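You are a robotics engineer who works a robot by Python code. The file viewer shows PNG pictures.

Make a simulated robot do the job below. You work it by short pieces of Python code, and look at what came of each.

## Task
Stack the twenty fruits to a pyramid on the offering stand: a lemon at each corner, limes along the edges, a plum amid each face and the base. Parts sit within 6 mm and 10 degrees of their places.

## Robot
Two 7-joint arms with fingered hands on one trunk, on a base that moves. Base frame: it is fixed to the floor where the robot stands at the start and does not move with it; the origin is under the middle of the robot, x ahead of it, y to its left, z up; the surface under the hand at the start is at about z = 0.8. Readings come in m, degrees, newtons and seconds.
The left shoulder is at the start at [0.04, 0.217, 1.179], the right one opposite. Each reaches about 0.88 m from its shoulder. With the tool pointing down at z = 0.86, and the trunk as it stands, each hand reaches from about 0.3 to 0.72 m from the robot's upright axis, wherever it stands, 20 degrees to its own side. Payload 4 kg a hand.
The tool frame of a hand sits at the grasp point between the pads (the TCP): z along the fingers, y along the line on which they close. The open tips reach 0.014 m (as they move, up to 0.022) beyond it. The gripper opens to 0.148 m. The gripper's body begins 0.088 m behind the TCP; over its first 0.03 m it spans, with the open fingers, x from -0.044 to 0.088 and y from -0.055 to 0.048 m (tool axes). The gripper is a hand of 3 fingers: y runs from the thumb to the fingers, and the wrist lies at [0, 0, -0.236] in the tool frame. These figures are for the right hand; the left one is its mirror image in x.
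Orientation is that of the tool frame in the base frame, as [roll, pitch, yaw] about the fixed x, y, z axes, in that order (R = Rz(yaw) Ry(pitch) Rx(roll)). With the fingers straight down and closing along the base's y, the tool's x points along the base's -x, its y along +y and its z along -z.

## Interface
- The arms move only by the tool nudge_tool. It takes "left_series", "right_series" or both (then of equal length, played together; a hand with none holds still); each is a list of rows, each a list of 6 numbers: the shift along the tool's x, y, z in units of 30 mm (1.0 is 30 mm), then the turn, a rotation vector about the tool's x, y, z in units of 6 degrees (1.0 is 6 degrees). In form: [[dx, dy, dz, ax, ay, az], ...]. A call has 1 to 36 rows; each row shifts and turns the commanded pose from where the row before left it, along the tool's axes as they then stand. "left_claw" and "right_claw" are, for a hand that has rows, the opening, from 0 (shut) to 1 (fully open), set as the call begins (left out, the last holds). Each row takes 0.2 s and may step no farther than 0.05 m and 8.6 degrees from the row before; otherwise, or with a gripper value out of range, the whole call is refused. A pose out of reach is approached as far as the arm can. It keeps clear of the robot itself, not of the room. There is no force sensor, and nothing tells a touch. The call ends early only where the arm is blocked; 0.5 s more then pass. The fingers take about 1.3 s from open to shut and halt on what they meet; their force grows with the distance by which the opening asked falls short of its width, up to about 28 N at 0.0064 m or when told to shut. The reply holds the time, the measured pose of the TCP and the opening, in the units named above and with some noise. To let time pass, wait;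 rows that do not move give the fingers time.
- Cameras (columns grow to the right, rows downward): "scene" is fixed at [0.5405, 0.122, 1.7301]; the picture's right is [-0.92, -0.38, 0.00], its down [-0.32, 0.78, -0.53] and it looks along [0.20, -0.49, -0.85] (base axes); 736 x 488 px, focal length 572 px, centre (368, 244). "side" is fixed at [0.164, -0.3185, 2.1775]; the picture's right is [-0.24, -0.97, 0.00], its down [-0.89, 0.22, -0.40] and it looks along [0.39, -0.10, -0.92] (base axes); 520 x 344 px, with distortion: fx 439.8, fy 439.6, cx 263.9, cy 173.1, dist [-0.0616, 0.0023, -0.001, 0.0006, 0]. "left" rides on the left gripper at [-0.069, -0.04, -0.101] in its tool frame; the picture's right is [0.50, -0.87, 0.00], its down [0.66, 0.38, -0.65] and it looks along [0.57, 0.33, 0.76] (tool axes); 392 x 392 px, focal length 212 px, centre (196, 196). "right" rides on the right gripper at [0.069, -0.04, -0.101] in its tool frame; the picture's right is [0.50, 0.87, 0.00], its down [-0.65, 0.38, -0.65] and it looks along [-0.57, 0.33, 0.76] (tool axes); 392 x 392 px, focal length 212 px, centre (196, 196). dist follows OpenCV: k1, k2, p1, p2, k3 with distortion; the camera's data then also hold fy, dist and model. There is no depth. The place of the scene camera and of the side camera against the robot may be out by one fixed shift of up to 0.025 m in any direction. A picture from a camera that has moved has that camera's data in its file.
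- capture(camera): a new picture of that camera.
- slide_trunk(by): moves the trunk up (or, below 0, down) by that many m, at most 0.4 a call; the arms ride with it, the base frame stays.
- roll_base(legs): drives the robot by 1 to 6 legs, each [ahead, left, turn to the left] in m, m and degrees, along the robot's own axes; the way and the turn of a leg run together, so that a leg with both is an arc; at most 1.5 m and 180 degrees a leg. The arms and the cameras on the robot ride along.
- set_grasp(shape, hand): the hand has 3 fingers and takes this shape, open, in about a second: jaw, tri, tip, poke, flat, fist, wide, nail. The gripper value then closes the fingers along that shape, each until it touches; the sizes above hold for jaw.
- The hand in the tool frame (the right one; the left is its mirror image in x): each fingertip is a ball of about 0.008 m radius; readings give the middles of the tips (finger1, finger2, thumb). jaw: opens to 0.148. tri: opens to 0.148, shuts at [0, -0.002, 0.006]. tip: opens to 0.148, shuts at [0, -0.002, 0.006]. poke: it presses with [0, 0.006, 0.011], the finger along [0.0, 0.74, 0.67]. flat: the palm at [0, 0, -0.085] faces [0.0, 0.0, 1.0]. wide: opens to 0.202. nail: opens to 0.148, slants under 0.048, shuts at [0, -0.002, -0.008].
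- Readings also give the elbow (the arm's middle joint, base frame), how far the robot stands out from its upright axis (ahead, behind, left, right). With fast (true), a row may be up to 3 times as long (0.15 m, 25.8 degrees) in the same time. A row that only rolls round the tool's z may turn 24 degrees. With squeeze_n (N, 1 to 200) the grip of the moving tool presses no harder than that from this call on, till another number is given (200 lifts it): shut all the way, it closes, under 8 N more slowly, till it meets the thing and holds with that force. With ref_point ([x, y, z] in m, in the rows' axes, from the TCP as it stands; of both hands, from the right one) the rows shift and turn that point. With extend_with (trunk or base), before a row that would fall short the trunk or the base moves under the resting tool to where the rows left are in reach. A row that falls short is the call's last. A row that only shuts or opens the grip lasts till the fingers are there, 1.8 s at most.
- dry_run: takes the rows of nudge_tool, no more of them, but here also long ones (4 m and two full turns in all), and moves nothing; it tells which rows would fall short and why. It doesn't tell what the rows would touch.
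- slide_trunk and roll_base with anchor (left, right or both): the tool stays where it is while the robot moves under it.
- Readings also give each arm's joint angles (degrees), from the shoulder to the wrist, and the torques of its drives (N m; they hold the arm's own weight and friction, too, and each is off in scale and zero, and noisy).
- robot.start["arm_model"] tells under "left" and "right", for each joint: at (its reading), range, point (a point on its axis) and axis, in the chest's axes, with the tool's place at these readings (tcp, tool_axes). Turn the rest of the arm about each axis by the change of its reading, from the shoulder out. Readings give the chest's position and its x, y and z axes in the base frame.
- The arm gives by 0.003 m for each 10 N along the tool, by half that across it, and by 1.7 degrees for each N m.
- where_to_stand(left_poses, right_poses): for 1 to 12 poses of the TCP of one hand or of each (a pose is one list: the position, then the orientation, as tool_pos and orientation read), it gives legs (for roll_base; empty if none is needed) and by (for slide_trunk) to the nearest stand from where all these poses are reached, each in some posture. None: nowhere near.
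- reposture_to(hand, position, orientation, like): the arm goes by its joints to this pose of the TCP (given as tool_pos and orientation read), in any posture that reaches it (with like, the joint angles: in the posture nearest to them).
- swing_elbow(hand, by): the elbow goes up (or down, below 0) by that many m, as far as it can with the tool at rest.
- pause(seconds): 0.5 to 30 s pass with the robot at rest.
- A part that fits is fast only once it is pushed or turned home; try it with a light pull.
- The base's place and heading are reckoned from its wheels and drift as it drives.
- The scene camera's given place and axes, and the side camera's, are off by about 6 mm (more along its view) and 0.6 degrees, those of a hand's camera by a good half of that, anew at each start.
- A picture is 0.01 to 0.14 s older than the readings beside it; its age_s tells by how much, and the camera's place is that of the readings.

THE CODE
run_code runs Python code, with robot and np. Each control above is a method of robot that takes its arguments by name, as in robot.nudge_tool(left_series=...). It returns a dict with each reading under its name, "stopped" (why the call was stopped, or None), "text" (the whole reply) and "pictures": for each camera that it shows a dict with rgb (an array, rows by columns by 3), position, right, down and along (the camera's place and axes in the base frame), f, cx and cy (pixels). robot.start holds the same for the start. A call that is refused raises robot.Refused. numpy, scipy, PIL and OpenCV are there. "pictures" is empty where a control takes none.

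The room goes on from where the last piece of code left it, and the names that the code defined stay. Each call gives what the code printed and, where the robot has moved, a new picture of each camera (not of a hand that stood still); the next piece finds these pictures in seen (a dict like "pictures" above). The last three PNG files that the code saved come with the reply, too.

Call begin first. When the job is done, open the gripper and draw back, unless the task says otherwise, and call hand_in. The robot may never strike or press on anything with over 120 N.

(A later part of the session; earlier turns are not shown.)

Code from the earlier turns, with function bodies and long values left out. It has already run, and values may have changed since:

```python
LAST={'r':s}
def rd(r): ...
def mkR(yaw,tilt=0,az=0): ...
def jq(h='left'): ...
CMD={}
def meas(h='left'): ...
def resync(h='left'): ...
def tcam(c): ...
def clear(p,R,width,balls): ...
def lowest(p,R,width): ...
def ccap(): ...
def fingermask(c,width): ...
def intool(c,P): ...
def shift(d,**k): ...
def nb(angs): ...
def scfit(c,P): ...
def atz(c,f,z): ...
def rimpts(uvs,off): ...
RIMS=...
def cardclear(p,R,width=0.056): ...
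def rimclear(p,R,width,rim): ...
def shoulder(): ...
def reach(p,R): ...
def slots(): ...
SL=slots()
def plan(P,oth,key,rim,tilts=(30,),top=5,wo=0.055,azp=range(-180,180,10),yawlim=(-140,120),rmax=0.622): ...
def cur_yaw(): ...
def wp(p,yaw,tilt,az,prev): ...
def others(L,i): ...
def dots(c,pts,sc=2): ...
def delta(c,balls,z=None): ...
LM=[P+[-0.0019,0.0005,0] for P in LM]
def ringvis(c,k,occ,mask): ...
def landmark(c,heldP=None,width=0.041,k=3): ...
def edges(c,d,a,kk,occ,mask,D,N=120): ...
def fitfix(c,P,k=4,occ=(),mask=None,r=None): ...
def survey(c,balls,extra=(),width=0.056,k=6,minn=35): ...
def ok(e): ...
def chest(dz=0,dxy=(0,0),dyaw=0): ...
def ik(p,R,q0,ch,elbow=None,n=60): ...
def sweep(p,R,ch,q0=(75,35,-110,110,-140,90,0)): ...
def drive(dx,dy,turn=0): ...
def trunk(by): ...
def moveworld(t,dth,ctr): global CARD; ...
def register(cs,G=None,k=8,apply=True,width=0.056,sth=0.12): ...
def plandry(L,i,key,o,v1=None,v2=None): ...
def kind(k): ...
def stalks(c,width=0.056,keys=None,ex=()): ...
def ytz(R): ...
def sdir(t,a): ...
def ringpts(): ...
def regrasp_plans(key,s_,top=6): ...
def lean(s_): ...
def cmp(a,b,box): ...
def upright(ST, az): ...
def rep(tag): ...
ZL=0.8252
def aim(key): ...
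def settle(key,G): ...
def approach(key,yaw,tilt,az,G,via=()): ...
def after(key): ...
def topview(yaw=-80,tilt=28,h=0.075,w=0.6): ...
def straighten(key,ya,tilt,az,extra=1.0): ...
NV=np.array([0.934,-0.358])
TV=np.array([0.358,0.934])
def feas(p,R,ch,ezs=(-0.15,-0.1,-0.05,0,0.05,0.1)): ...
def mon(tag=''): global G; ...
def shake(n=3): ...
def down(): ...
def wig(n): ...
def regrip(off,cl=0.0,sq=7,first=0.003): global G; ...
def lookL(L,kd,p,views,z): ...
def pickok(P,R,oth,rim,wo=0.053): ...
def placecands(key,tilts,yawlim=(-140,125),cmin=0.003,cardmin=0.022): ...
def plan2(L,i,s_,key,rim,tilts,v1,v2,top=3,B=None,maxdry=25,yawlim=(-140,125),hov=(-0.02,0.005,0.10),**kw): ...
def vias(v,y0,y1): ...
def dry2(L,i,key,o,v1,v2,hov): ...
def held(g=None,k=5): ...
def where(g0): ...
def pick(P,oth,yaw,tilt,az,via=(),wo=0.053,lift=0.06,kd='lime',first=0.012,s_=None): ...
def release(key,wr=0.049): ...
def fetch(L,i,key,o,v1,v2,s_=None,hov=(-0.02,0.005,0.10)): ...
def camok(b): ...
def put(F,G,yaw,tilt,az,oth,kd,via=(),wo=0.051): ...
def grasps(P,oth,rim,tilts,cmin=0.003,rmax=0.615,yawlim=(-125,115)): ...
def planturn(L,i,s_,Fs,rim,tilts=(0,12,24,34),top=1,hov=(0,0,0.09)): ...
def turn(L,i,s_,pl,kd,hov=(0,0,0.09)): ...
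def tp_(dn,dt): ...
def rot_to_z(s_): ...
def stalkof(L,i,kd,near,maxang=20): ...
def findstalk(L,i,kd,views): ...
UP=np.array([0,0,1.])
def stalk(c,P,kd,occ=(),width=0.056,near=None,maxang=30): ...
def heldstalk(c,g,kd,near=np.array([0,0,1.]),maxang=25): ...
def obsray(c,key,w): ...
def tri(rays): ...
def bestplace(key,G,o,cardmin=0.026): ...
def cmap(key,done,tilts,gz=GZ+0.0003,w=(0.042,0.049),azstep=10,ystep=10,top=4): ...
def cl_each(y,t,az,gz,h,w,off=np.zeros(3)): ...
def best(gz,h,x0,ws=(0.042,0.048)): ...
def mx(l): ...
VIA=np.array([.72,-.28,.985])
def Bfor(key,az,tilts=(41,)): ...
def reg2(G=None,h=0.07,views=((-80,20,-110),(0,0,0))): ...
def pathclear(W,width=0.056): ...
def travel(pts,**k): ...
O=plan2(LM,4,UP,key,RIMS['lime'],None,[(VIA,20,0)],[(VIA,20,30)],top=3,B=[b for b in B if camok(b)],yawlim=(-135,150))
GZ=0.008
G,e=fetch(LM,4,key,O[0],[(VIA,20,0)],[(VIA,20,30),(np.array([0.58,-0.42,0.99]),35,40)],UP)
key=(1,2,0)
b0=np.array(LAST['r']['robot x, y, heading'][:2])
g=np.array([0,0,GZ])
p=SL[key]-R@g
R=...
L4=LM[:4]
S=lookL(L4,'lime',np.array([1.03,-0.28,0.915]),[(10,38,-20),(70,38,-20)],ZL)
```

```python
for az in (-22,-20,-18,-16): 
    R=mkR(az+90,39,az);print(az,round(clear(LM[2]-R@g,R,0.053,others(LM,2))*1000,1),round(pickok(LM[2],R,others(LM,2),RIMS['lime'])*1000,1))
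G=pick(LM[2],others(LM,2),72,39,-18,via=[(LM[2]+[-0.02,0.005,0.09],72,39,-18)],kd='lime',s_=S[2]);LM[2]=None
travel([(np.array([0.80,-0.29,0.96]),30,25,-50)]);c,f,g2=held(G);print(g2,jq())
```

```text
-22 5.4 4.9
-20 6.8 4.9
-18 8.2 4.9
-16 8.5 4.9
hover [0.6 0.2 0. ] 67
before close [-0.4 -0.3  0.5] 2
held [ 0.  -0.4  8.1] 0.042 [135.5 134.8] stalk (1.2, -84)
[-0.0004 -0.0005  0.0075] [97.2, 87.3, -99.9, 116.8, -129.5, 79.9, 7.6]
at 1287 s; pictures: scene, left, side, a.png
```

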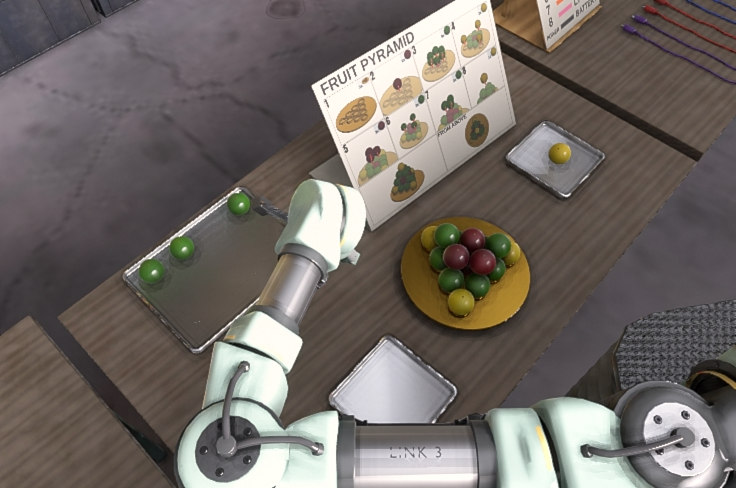

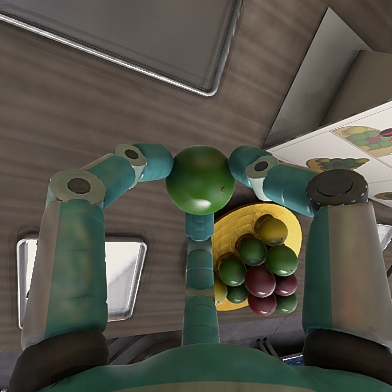

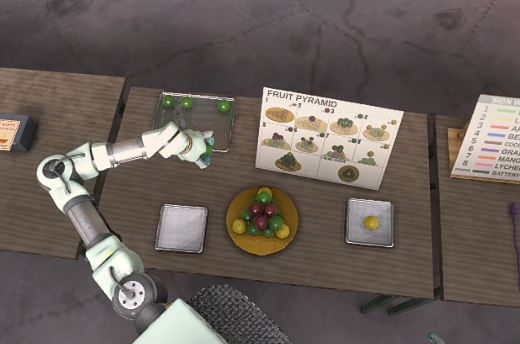

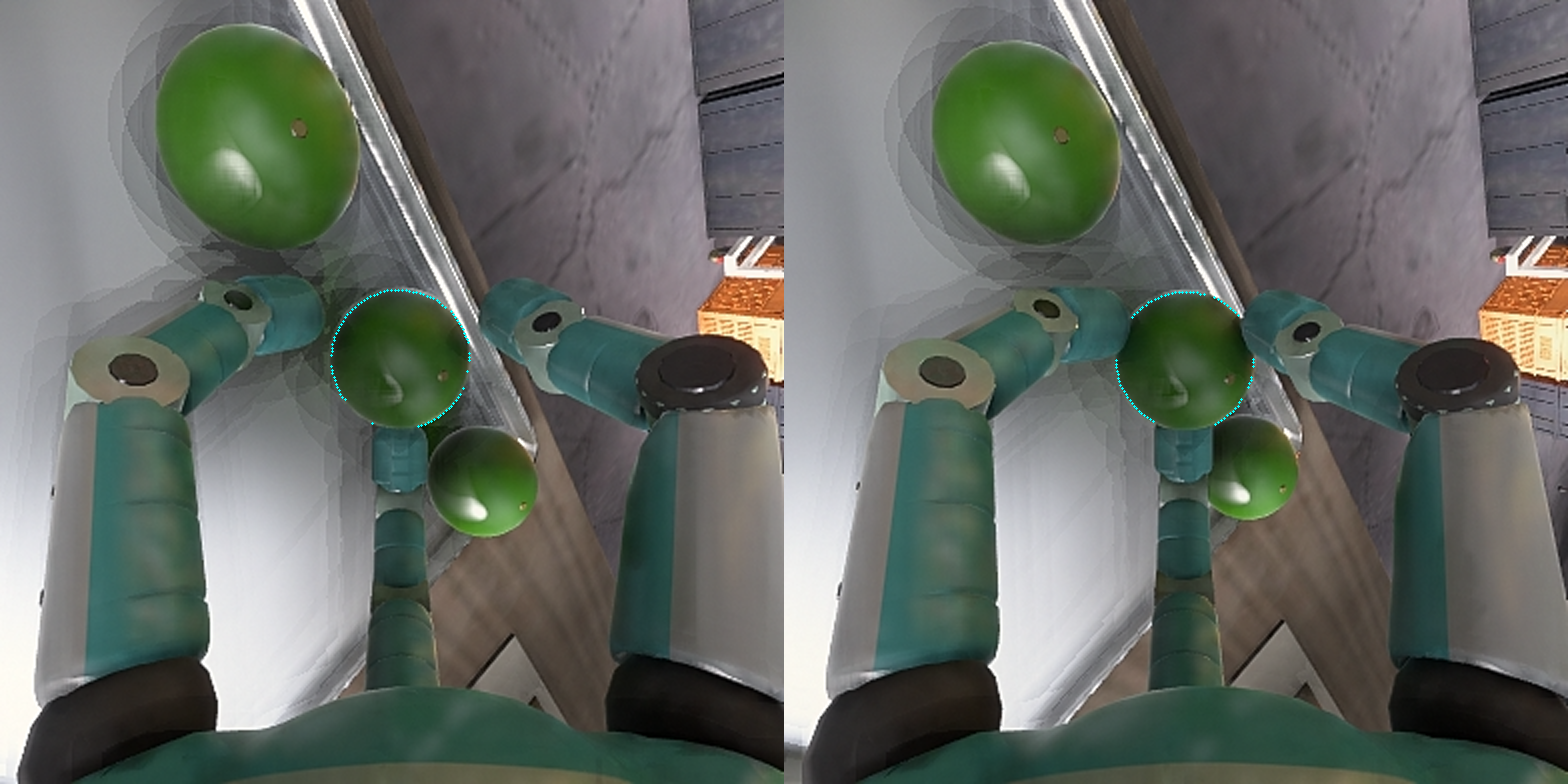

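```python
drive(*(-0.14*np.array(NV[:2])));c,f,G=held(g2);print(G)
cs=[]
for pt in [(SL[key]+[0.01,0.02,0.10],-40,25,-80),(SL[key]+[0.01,0.03,0.085],10,41,-80)]:
    travel([pt],v=0.02);rd(robot.pause(seconds=0.5));cs.append(ccap())
x=register(cs,G);print(jq())
```

```text
base [0.021, -0.1247, -57.0] hand [ 0.6674 -0.2375  0.9611]
[-0.0002 -0.0006  0.0084]
register 8 [-1.  2.] 0.02 res mm [0.5 0.3 0.6 0.5 0.2 0.9 1.2 1.6]
[88.6, 83.3, -96.2, 124.6, -125.7, 53.1, 12.2]
at 1297 s; pictures: scene, right, left, side, b.png
```

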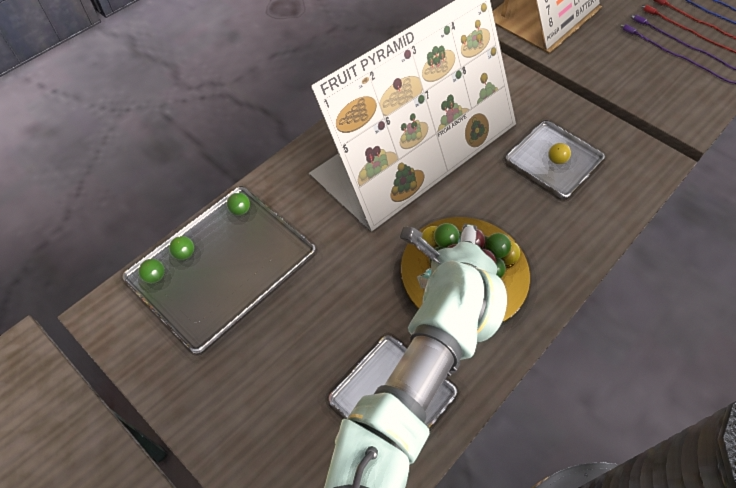

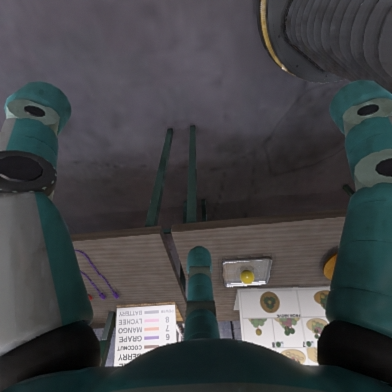

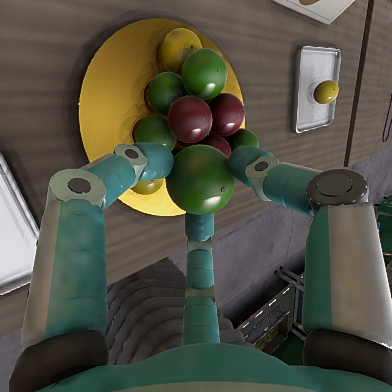

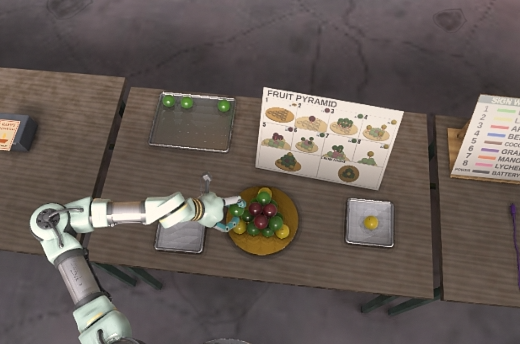

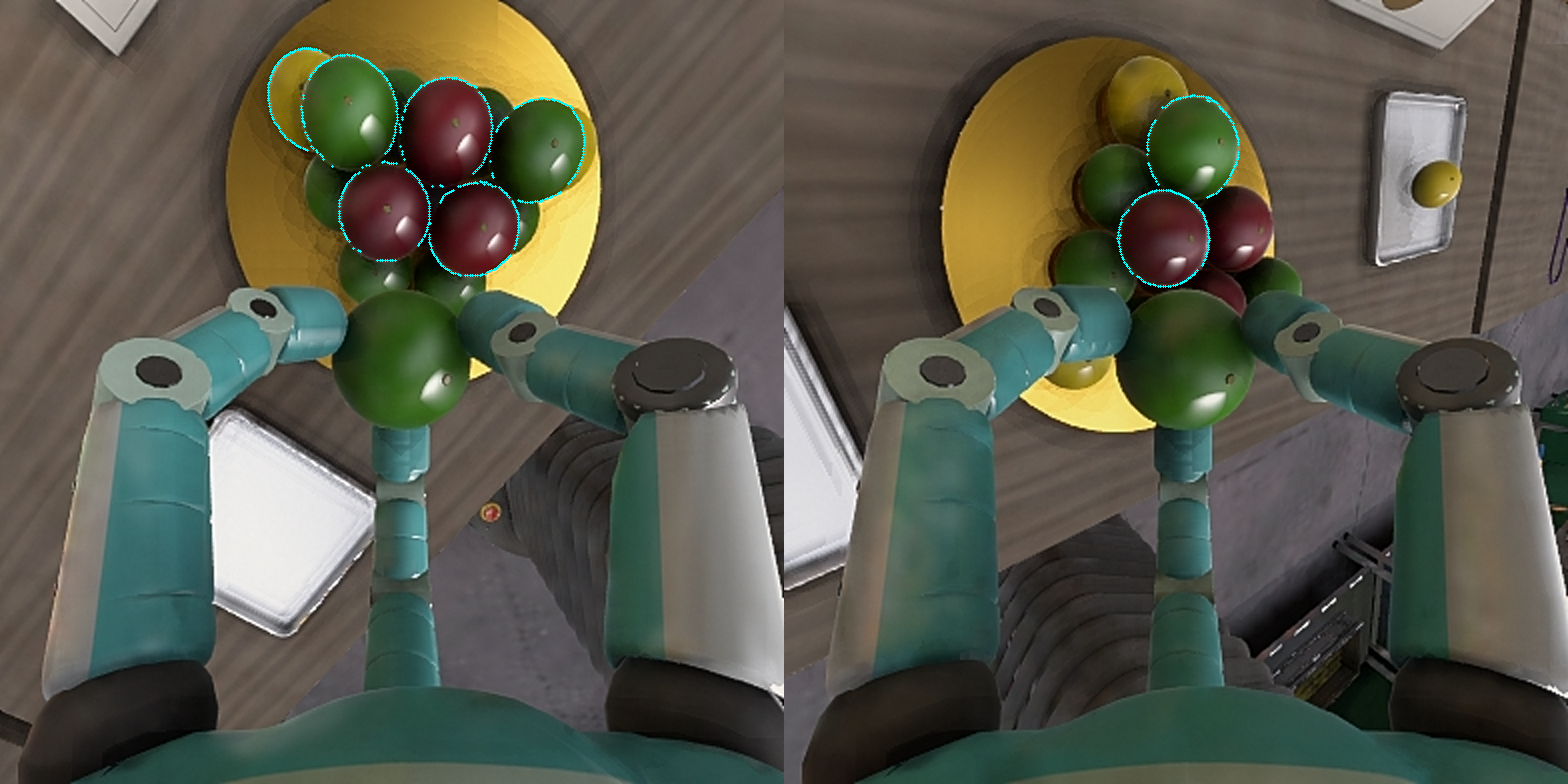

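```python
CMIN=0.0025
y,t,az,ln=bestplace(key,G,dict(yb=10,tilt=41,ab=-80));print(y,t,az,ln)
e=approach(key,y,t,az,G);print(ok(e))
```

```text
10.0 43.0 -80.0 2.2
clearance 6.1 card 0.198
high [-0.5 -0.3  8.5] [134.1 136.5] lm [ 0.1 -0.  -0.2] 5
near [-0.  -0.1  0.5] lm [ 0.3 -0.  -0.4] 5
 at [-0.4 -0.5  0.1] lm [-0.6  0.6 -0. ] 5 g [-0.4 -0.3  8.7] stalk (5.7, 113)
True
at 1302 s; pictures: scene, left, side, a.png
```

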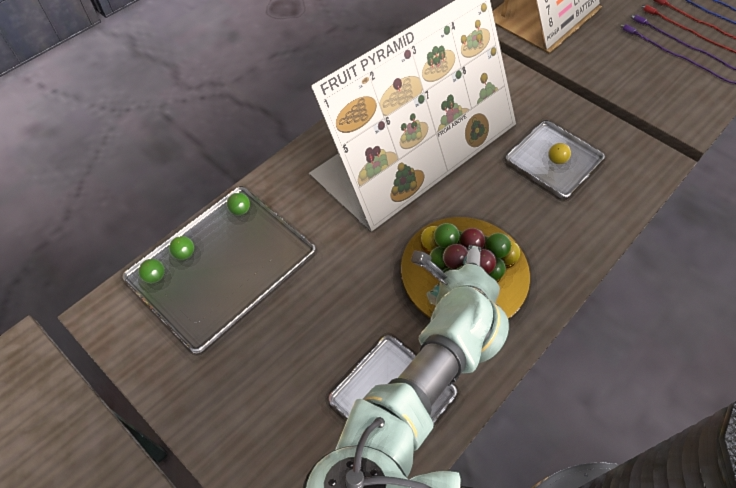

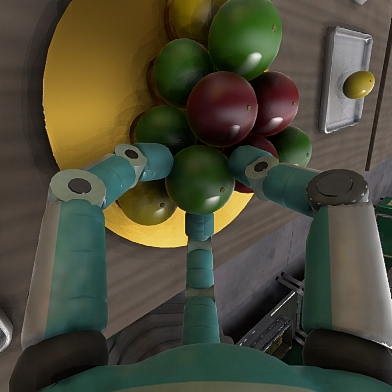

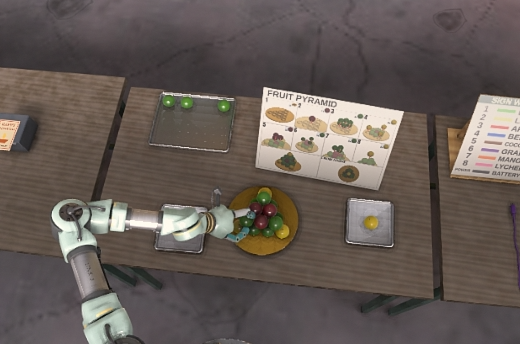

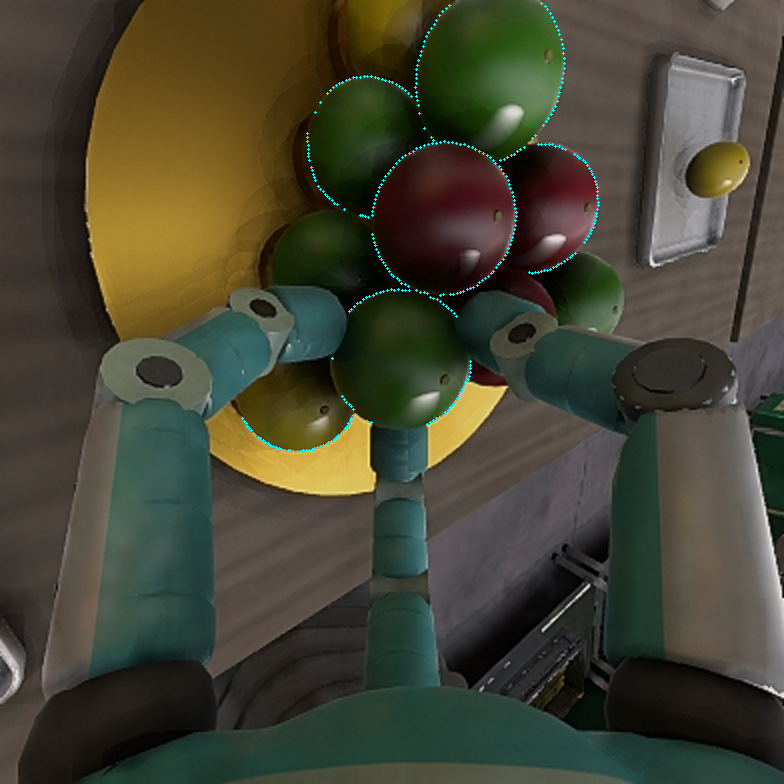

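```python
release(key)
travel([(SL[key]+[0,0.02,0.11],-30,28,-90)])
c=topview(h=0.085,w=0.75,tilt=26)
```

```text
released 0.0499 [-0.  -0.2  0. ] [0.3 0.1 0.5]
after {(0, 1, 0): [0.5, -0.0], (0, 2, 0): [-0.3, -0.5], (1, 2, 1): [-0.4, -0.5], (1, 1, 1): [0.0, 0.2], (1, 1, 0): [0.0, 0.2], (1, 0, 0): [-0.2, 0.6], (1, 2, 0): [-0.2, -0.3]}
pos {(0, 3, 3): [0.2, -0.5], (0, 0, 0): [0.5, 0.2], (1, 2, 1): [-0.1, 0.1], (1, 1, 1): [0.4, -0.2], (1, 1, 0): [-0.5, 0.5], (1, 0, 0): [-0.3, 0.3], (1, 2, 2): [0.3, -0.6], (1, 2, 0): [-0.5, 0.8]} lm [ 0.1 -0.9 -0.7]
stalks {(0, 3, 3): (2.9, -109, 0.097), (0, 0, 0): (8.6, 7, 0.034), (1, 2, 1): (2.1, 7, 0.045), (1, 1, 1): (2.8, 137, 0.05), (1, 1, 0): (1.8, -32, 0.049), (1, 0, 0): (2.0, 38, 0.034), (1, 2, 2): (2.7, 120, 0.041), (1, 2, 0): (2.8, 147, 0.033)}
at 1312 s; pictures: scene, left, side, a.png, b.png
```

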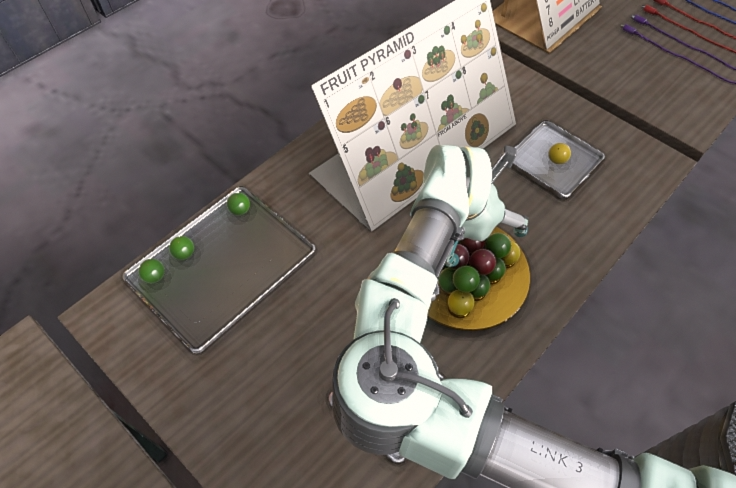

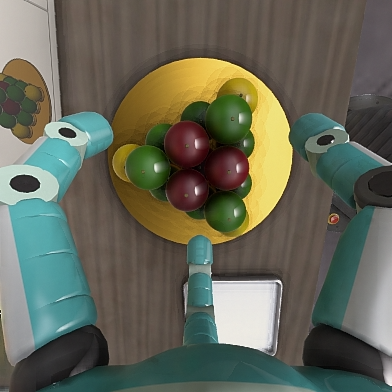

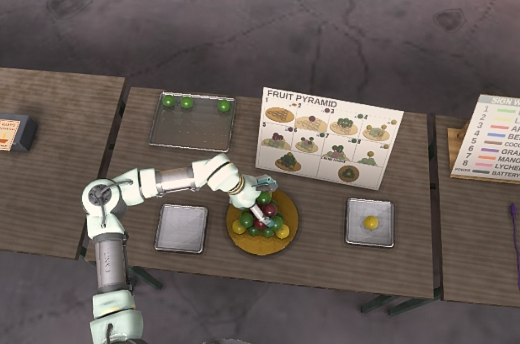

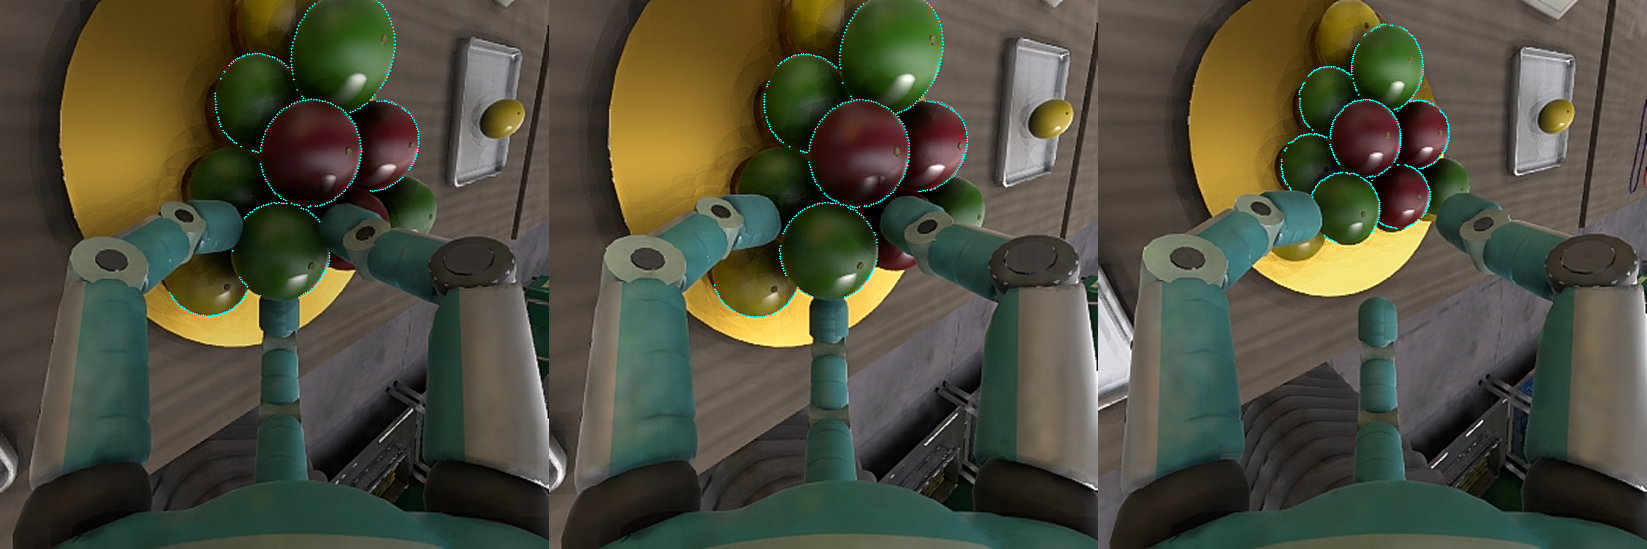

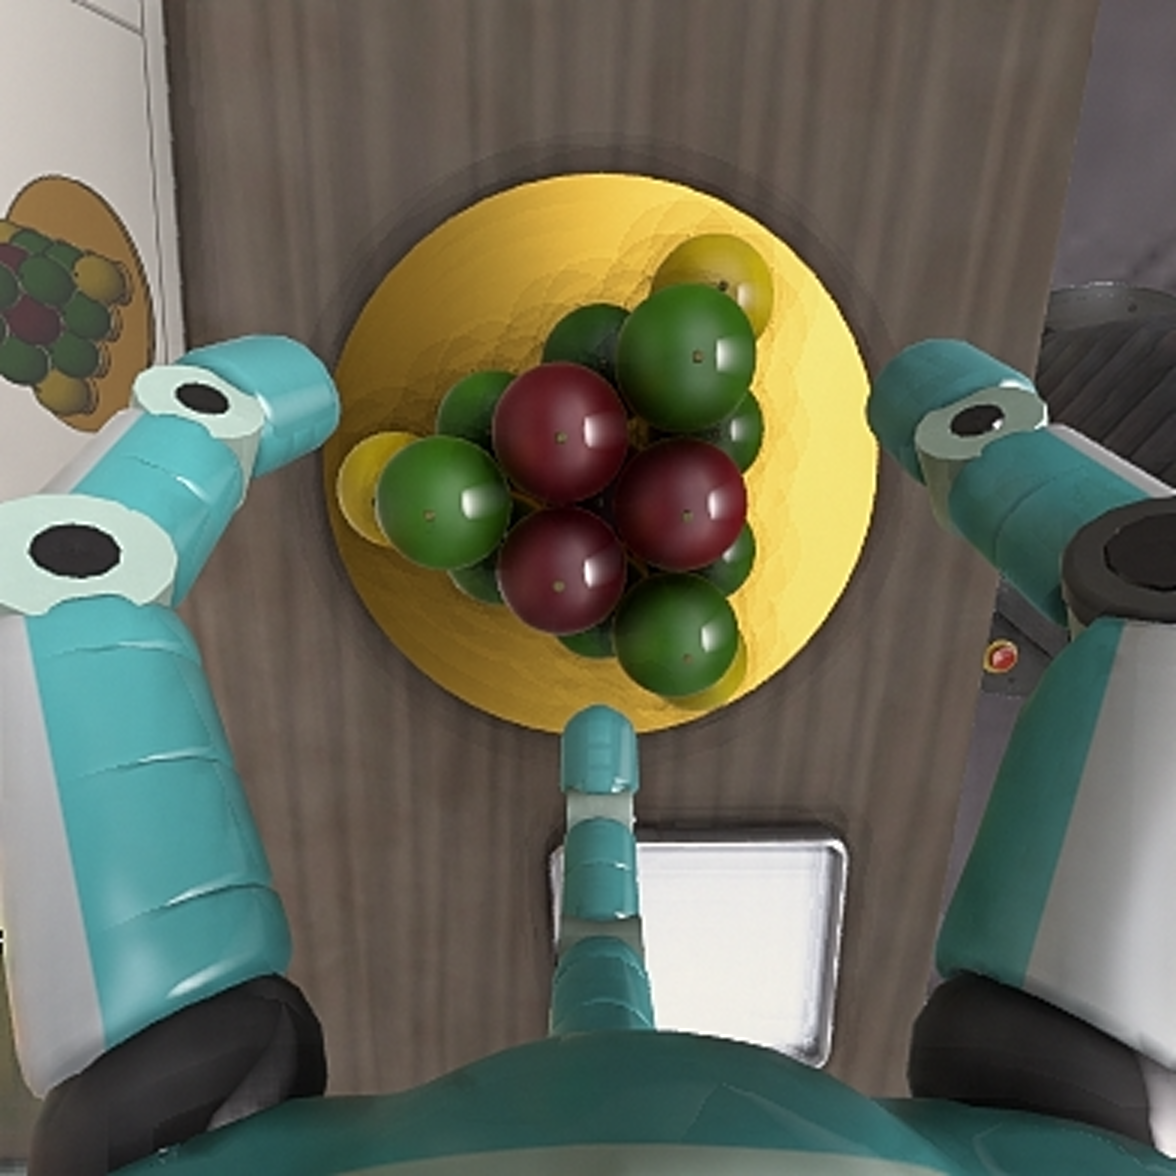

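```python
travel([(np.array([0.57,-0.36,1.02]),-40,15,-90),(np.array([0.56,-0.27,1.02]),-10,0,0)],claw=0.38)
b=0.213*np.array(NV[:2])-0.06*np.array(TV[:2]);d=b-np.array(LAST['r']['robot x, y, heading'][:2]);print(b,d)
p,R=CMD['left'];print([round(float(cardclear(p+np.r_[d*s,0],R)),3) for s in (0,0.5,1)])
drive(*d);print(LAST['r']['stopped'])
x=reg2(h=0.08,views=((0,0,0),(-80,15,-130)))
```

```text
[ 0.1775 -0.1323] [ 0.1565 -0.0076]
[0.296, 0.24, 0.193]
base [0.1824, -0.13, -57.1] hand [ 0.7203 -0.2747  1.018 ]
None
register 13 [ 2.3 -0.2] 0.04 res mm [0.2 0.7 0.5 0.2 1.  0.7 0.5 0.8 0.1 0.8 0.3 0.3 0.5]
at 1327 s; pictures: scene, right, left, side, b.png
```

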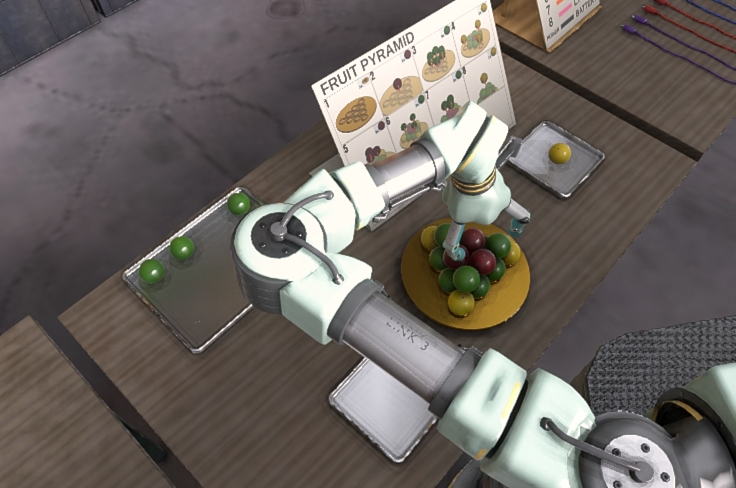

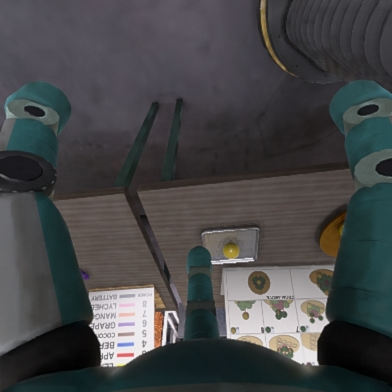

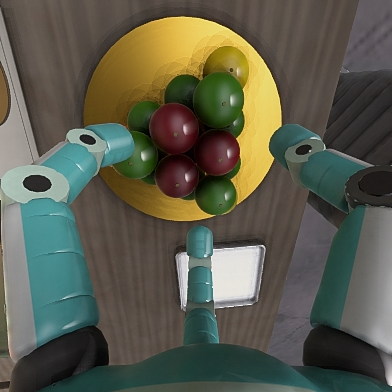

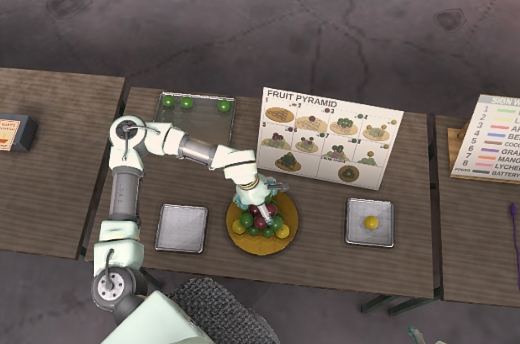

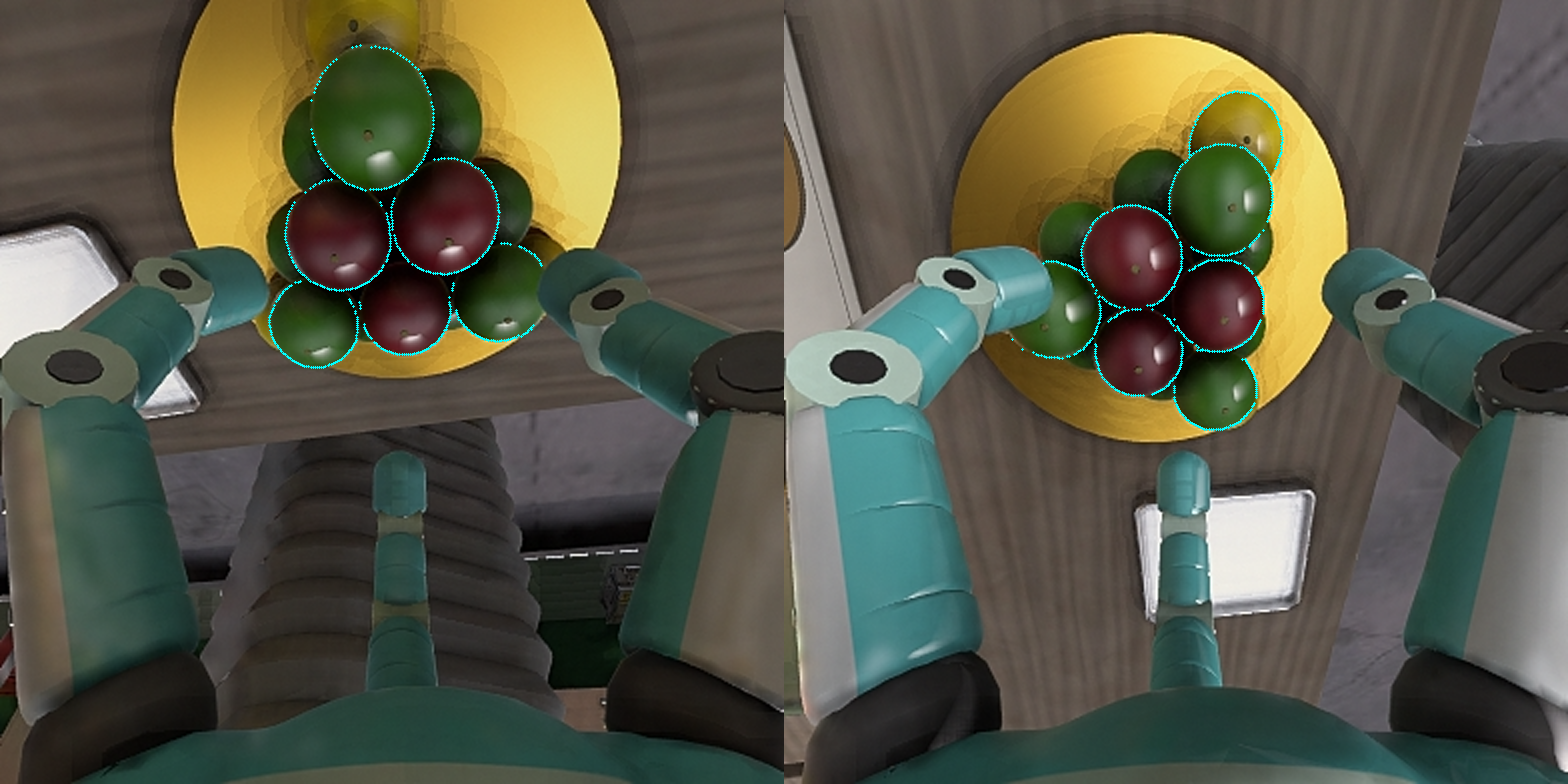

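```python
key=(2,1,0);VIA=np.array([.72,-.28,1.0]);VS=np.array([0.60,-0.38,1.02]);print({k:SL[k] for k in SL if k[0]>=2})
B=Bfor(key,40,(33,))
O=plan2(LM,1,S[1],key,RIMS['lime'],None,[(VIA,20,-20)],[(VIA,20,10),(VS,30,40)],top=3,B=[b for b in B if camok(b)],yawlim=(-135,150))
for i in (0,3):
    P=LM[i];row=[]
    for az in range(-70,31,5):
        R=mkR(az-30,40,az);ca=pickok(P,R,[],RIMS['lime']);rc=reach(P-R@g,R)
        if ca>0.001: row.append((az,round(float(ca)*1000,1),round(float(rc),3)))
    print(i,row)
```

```text
{(2, 0, 0): array([ 0.6051, -0.4266,  0.9169]), (2, 1, 0): array([ 0.5766, -0.3923,  0.9169]), (2, 1, 1): array([ 0.5611, -0.4342,  0.9169]), (3, 0, 0): array([ 0.5809, -0.4177,  0.9523])}
[   0.003  -110.       33.       40.        0.1942] False
[ 0.003  10.     33.     40.      0.1942] True
[  0.003  130.      33.      40.       0.1942] True
2 place 4 combos 0 failed 
   {'ya': -40.1, 'ta': 29.5, 'aa': -9.5, 'ca': 6.0, 'yb': 10, 'tilt': 33, 'ab': 40, 'cb': 3.0, 'card': 0.194}
   {'ya': -50.0, 'ta': 29.5, 'aa': -20.1, 'ca': 6.0, 'yb': 10, 'tilt': 33, 'ab': 40, 'cb': 3.0, 'card': 0.194}
   {'ya': 70.0, 'ta': 29.5, 'aa': -20.1, 'ca': 6.0, 'yb': 130, 'tilt': 33, 'ab': 40, 'cb': 3.0, 'card': 0.194}
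0 [(-10, 1.6, 0.595), (-5, 3.6, 0.596), (0, 4.6, 0.599), (5, 4.6, 0.603), (10, 4.6, 0.608), (15, 4.6, 0.615), (20, 4.6, 0.623), (25, 4.6, 0.631), (30, 4.6, 0.641)]
3 [(-70, 4.6, 0.644), (-65, 4.6, 0.634), (-60, 4.6, 0.625), (-55, 4.6, 0.617), (-50, 4.6, 0.61), (-45, 3.7, 0.605), (-40, 1.4, 0.601)]
at 1327 s; pictures: scene, side
```

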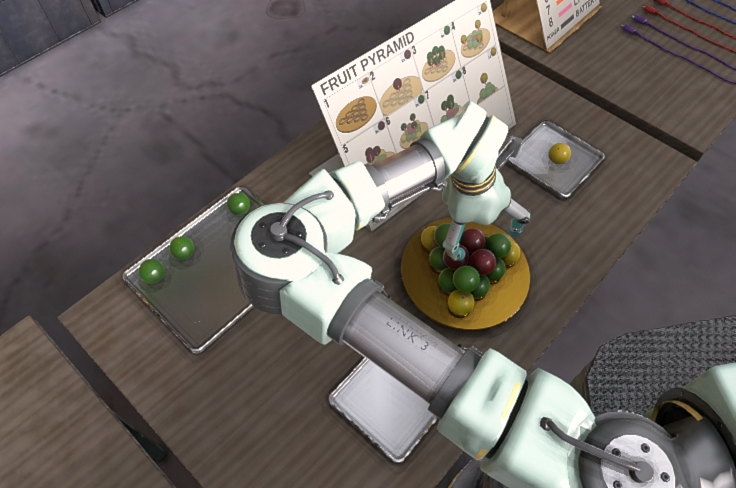

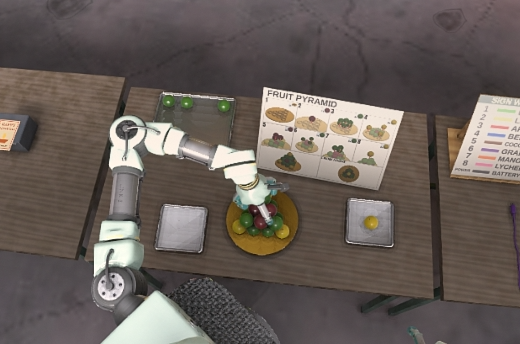

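```python
o=dict(O[0]);o['tilt']=30
G,e=fetch(LM,1,key,o,[(VIA,20,-20)],[(VIA,20,10),(VS,30,40)],S[1]);print(ok(e))
```

```text
hover [-0.5  1.7  0. ] 89
before close [-0.5  0.6 -0.1] 3
held [ 0.1 -0.5  6.8] 0.0429 [134.3 134.2] stalk (2.8, -103)
place with 19.0 30.0 40.0 lean 2.3
clearance 6.1 card 0.192
high [-0.4 -1.2  7.4] [133.1 135.4] lm [ 1.  -0.3  0. ] 4
near [ 0.5 -1.1  2.3] lm [-0.3 -0.2 -0.2] 3
 at [0.2 0.1 2.2] lm [-1.1 -0.4 -0.2] 3 g [-0.3 -1.3  7.2] stalk (5.0, 141)
 at [-0.6  0.1  1.4] lm [ 0.5 -0.6 -0.1] 4 g [-0.3 -1.2  7.4] stalk (4.6, 132)
 at [-0.7  0.2  0.6] lm [ 0.2 -0.4 -0.2] 4 g [-0.3 -1.2  7.2] stalk (4.6, 139)
 at [-0.5 -0.1  0.3] lm [ 0.3 -0.4 -0.2] 4 g [-0.4 -1.2  7.2] stalk (4.6, 139)
True
at 1356 s; pictures: scene, left, side, a.png, b.png
```

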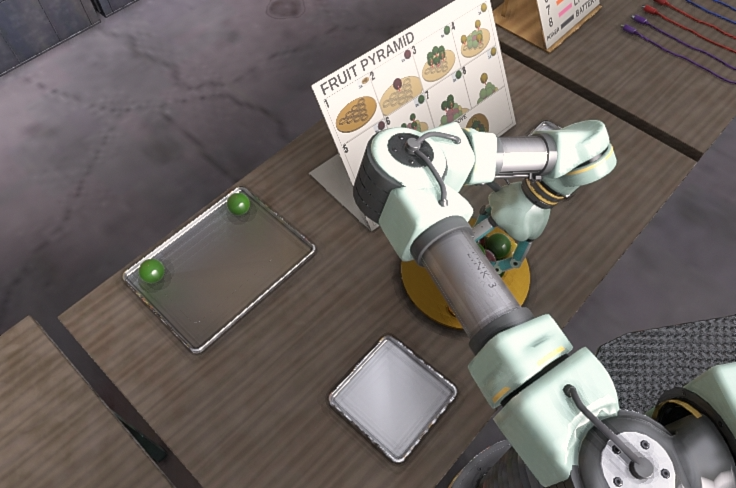

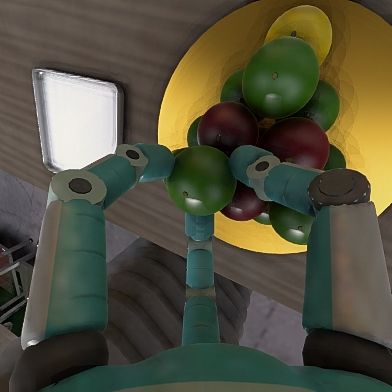

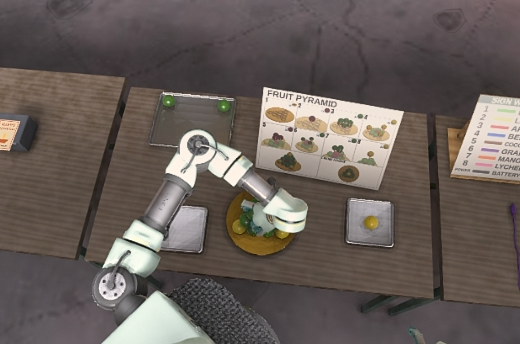

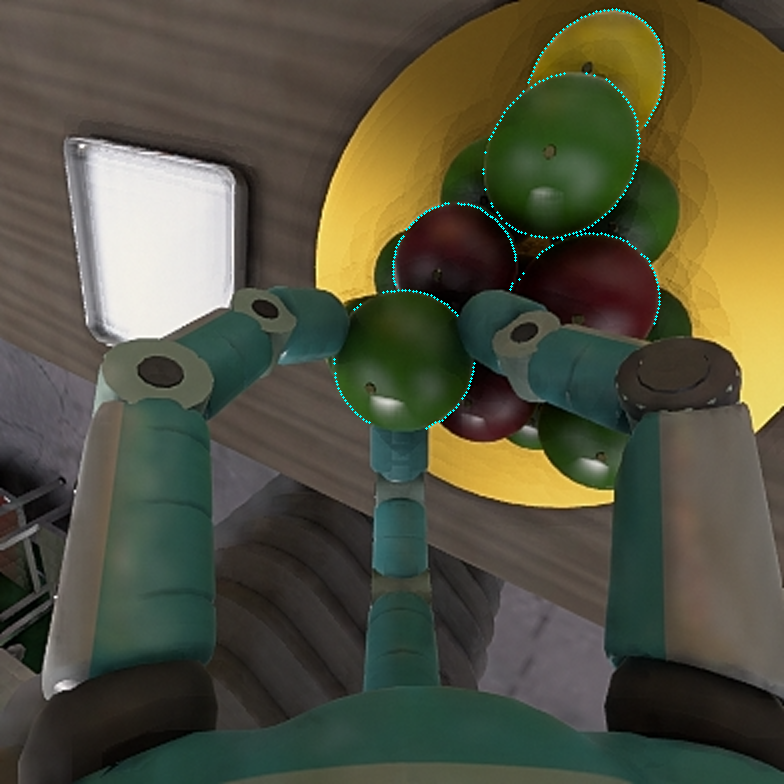

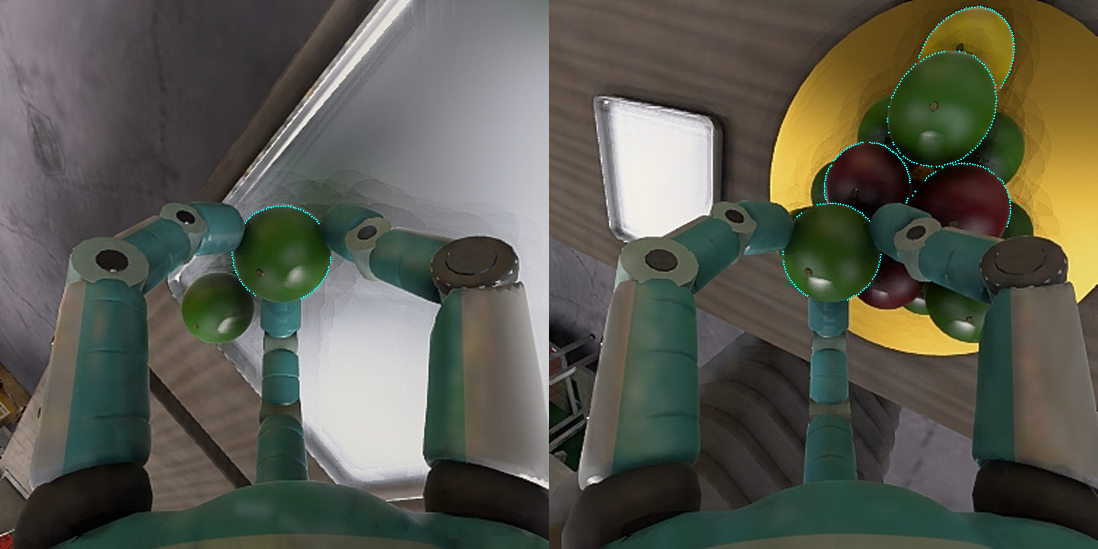

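```python
release(key)
key=(2,0,0);B=Bfor(key,160,(41,))
O=plan2(LM,0,S[0],key,RIMS['lime'],None,[(VS,20,20),(VIA,20,0)],[(VIA,10,0),(VS+[0.03,0,0],20,160)],top=3,B=[b for b in B if camok(b)],yawlim=(-135,150))
```

```text
released 0.0498 [ 0.4 -0.2  0. ] [ 0.6 -0.5  0.8]
after {(0, 0, 0): [0.1, 0.3], (1, 1, 1): [0.4, -0.4], (1, 1, 0): [0.1, -0.2], (1, 0, 0): [-0.2, 0.4], (1, 2, 0): [-0.5, 0.3], (2, 1, 0): [-0.1, 0.1]}
[   0.0054 -110.       41.      160.        0.0681] True
[  0.0054  10.      41.     160.       0.0581] False
[  0.0054 130.      41.     160.       0.0681] True
2 place 4 combos 0 failed 
   {'ya': -30.5, 'ta': 39.2, 'aa': 1.7, 'ca': 4.1, 'yb': 130, 'tilt': 41, 'ab': 160, 'cb': 5.4, 'card': 0.068}
   {'ya': -20.5, 'ta': 39.4, 'aa': 11.7, 'ca': 4.1, 'yb': 130, 'tilt': 41, 'ab': 160, 'cb': 5.4, 'card': 0.068}
   {'ya': 89.5, 'ta': 39.2, 'aa': 1.7, 'ca': 4.1, 'yb': -110, 'tilt': 41, 'ab': 160, 'cb': 5.4, 'card': 0.068}
at 1362 s; pictures: scene, left, side, a.png
```

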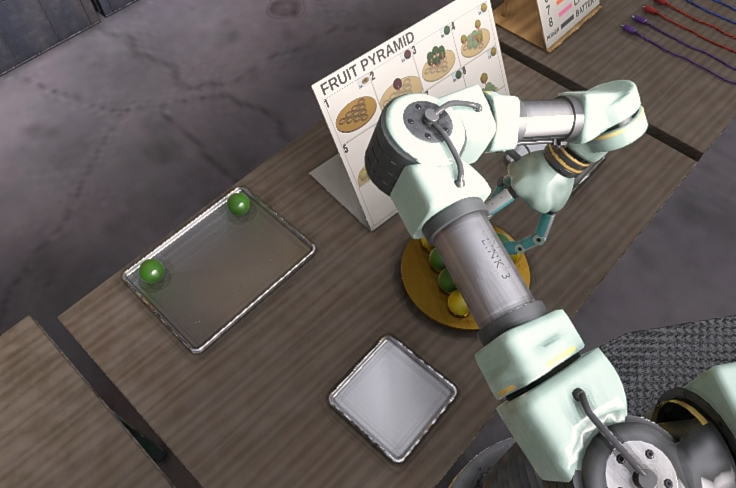

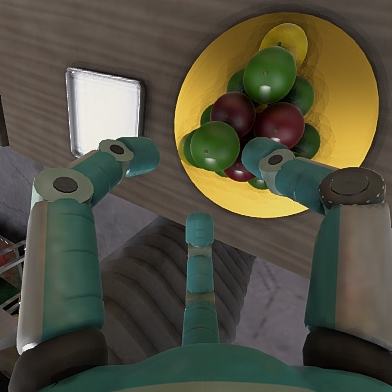

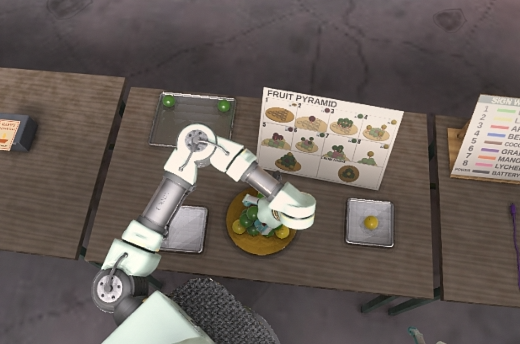

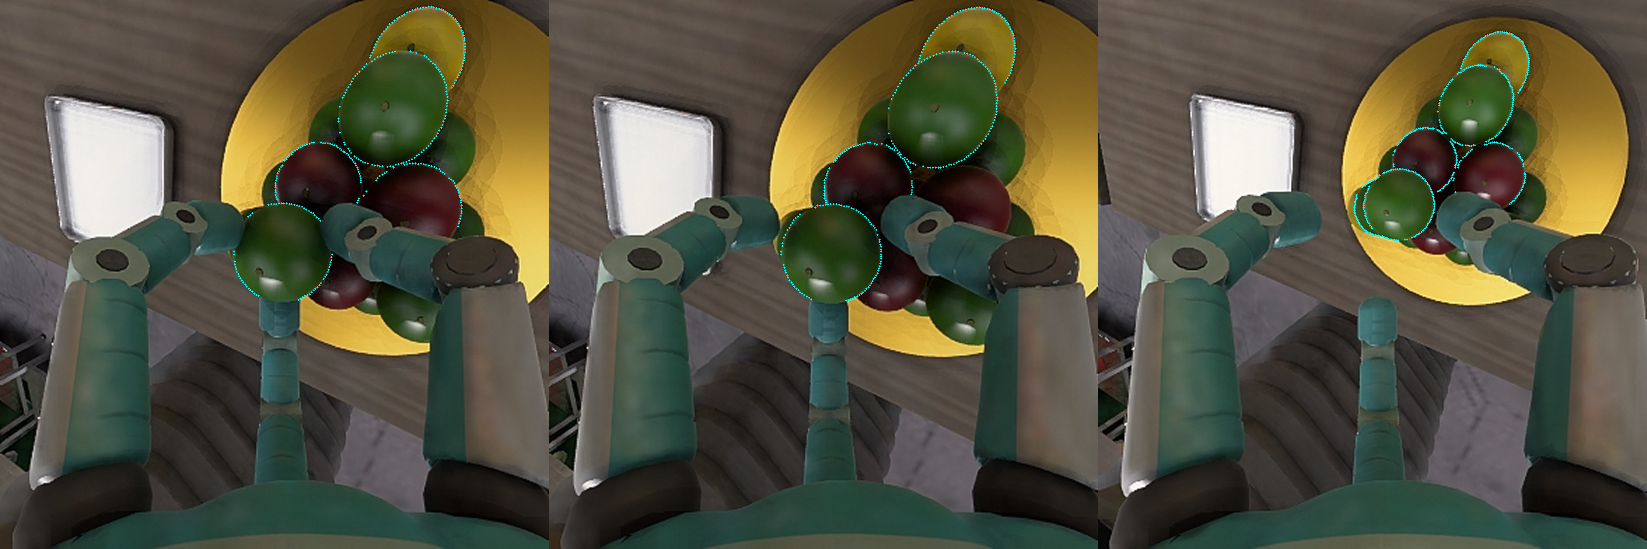

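```python
o=dict(O[0]);o.update(ya=-25,aa=6.5)
LM[0]=LM[0]+[-0.0005,0.0015,0]
G,e=fetch(LM,0,key,o,[(VS,20,20),(VIA,20,0)],[(VIA,10,0),(VS+[0.03,0,0],20,160)],S[0]);print(ok(e))
```

```text
Traceback (most recent call last):
  File "code79", line 81, in fetch
    G=pick(L[i],others(L,i),*a,via=vias(v1,cur_yaw(),a[0])+[(L[i]+hov,)+a],kd=kind(key),s_=s_);L[i]=None
  File "code79", line 24, in pick
    travel(list(via)+[(P-R@g+up*0.05,yaw,tilt,az)],claw=(wo+0.001)/0.148)
    ~~~~~~^^^^^^^^^^^^^^^^^^^^^^^^^^^^^^^^^^^^^^^^^^^^^^^^^^^^^^^^^^^^^^^
  File "code124", line 15, in travel
    return go(W[-1][0],W[-1][1],dyaw=W[-1][2],via=W[:-1],**k)
  File "code11", line 33, in go
    CMD[h]=(p1,R1); raise RuntimeError('off by %s %s\n'%(e,np.degrees(ev))+r['text'])
                    ^^^^^^^^^^^^^^^^^^^^^^^^^^^^^^^^^^^^^^^^^^^^^^^^^^^^^^^^^^^^^^^^^
RuntimeError: off by [-0.0006  0.0042  0.0029] [-0.1359  0.0019 -0.2884]
time: 1369.4
left_tool_pos: [1.0663, -0.1917, 0.8767]
left_orientation: [156.9, 32.6, 148.4]
left_gripper_width: 0.0525
left_shape: jaw
left_fingertips: [[-0.0302, 0.0167, 0.0061], [0.0305, 0.0172, 0.0059], [-0.0001, -0.0349, 0.0057]]
left_joint angles: [86.6, 66.6, -113.0, 67.1, -141.8, 63.2, -52.7]
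left_joint torques: [9.6, 0.7, 6.02, -1.88, -0.35, -0.45, -0.15]
left_elbow: [0.7457, -0.01, 1.1728]
right_tool_pos: [0.0753, -0.6452, 1.0703]
right_orientation: [180.0, 0.0, 122.8]
right_gripper_width: 0.1477
right_shape: jaw
right_fingertips: [[0.0708, 0.0411, 0.0063], [-0.0714, 0.041, 0.0051], [0.0006, -0.0816, 0.0061]]
right_joint angles: [-17.5, 133.0, 9.7, 119.7, -77.1, 72.2, 101.7]
right_joint torques: [10.05, 7.27, 4.79, -2.12, 0.14, 0.11, -0.12]
right_elbow: [-0.1435, -0.5124, 1.4266]
left joints allow a turn about the tool's z of: [130.0, -240.0]
trunk travel left (down, up): [-0.36, 0.146]
robot x, y, heading: [0.1824, -0.13, -57.1]
stands out: [0.604, 0.276, 0.754, 0.56]
chest position: [0.1842, -0.1332, 1.1929]
chest axes: [[0.5417, -0.8406, -0.0035], [0.8406, 0.5417, -0.0007], [0.0024, -0.0026, 1.0]]
at 1369 s; pictures: scene, left, side
```

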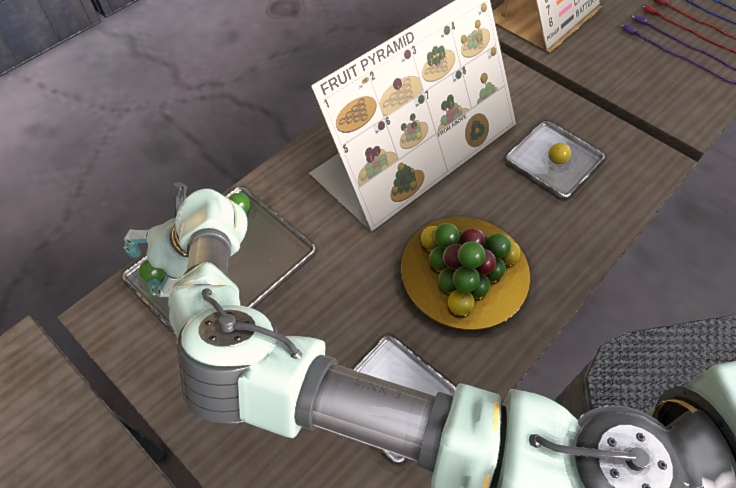

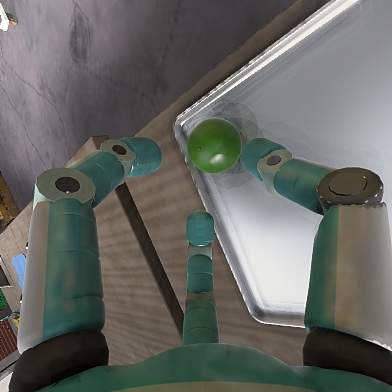

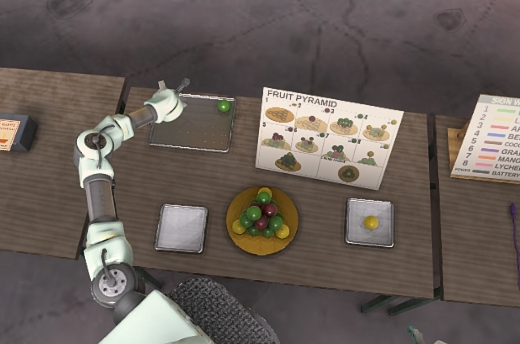

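```python
rd(robot.pause(seconds=0.5));print(meas('left')[0],CMD['left'][0]);resync()
a=(o['ya'],o['ta'],o['aa'])
G=pick(LM[0],others(LM,0),*a,kd='lime',s_=S[0]);LM[0]=None
y,t,az,ln=bestplace(key,G,o);print(G,y,t,az,ln)
```

```text
[ 1.0665 -0.1914  0.8765] [ 1.0673 -0.1954  0.8735]
hover [-0.1 -2.3  0. ] 89
before close [-0.8 -0.6  0. ] 2
held [-0.  -0.2  8.2] 0.0409 [135.3 135.4] stalk (0.6, -119)
[-0.     -0.0003  0.0081] 133.0 41.0 163.0 0.8
at 1380 s; pictures: scene, left, side, a.png
```

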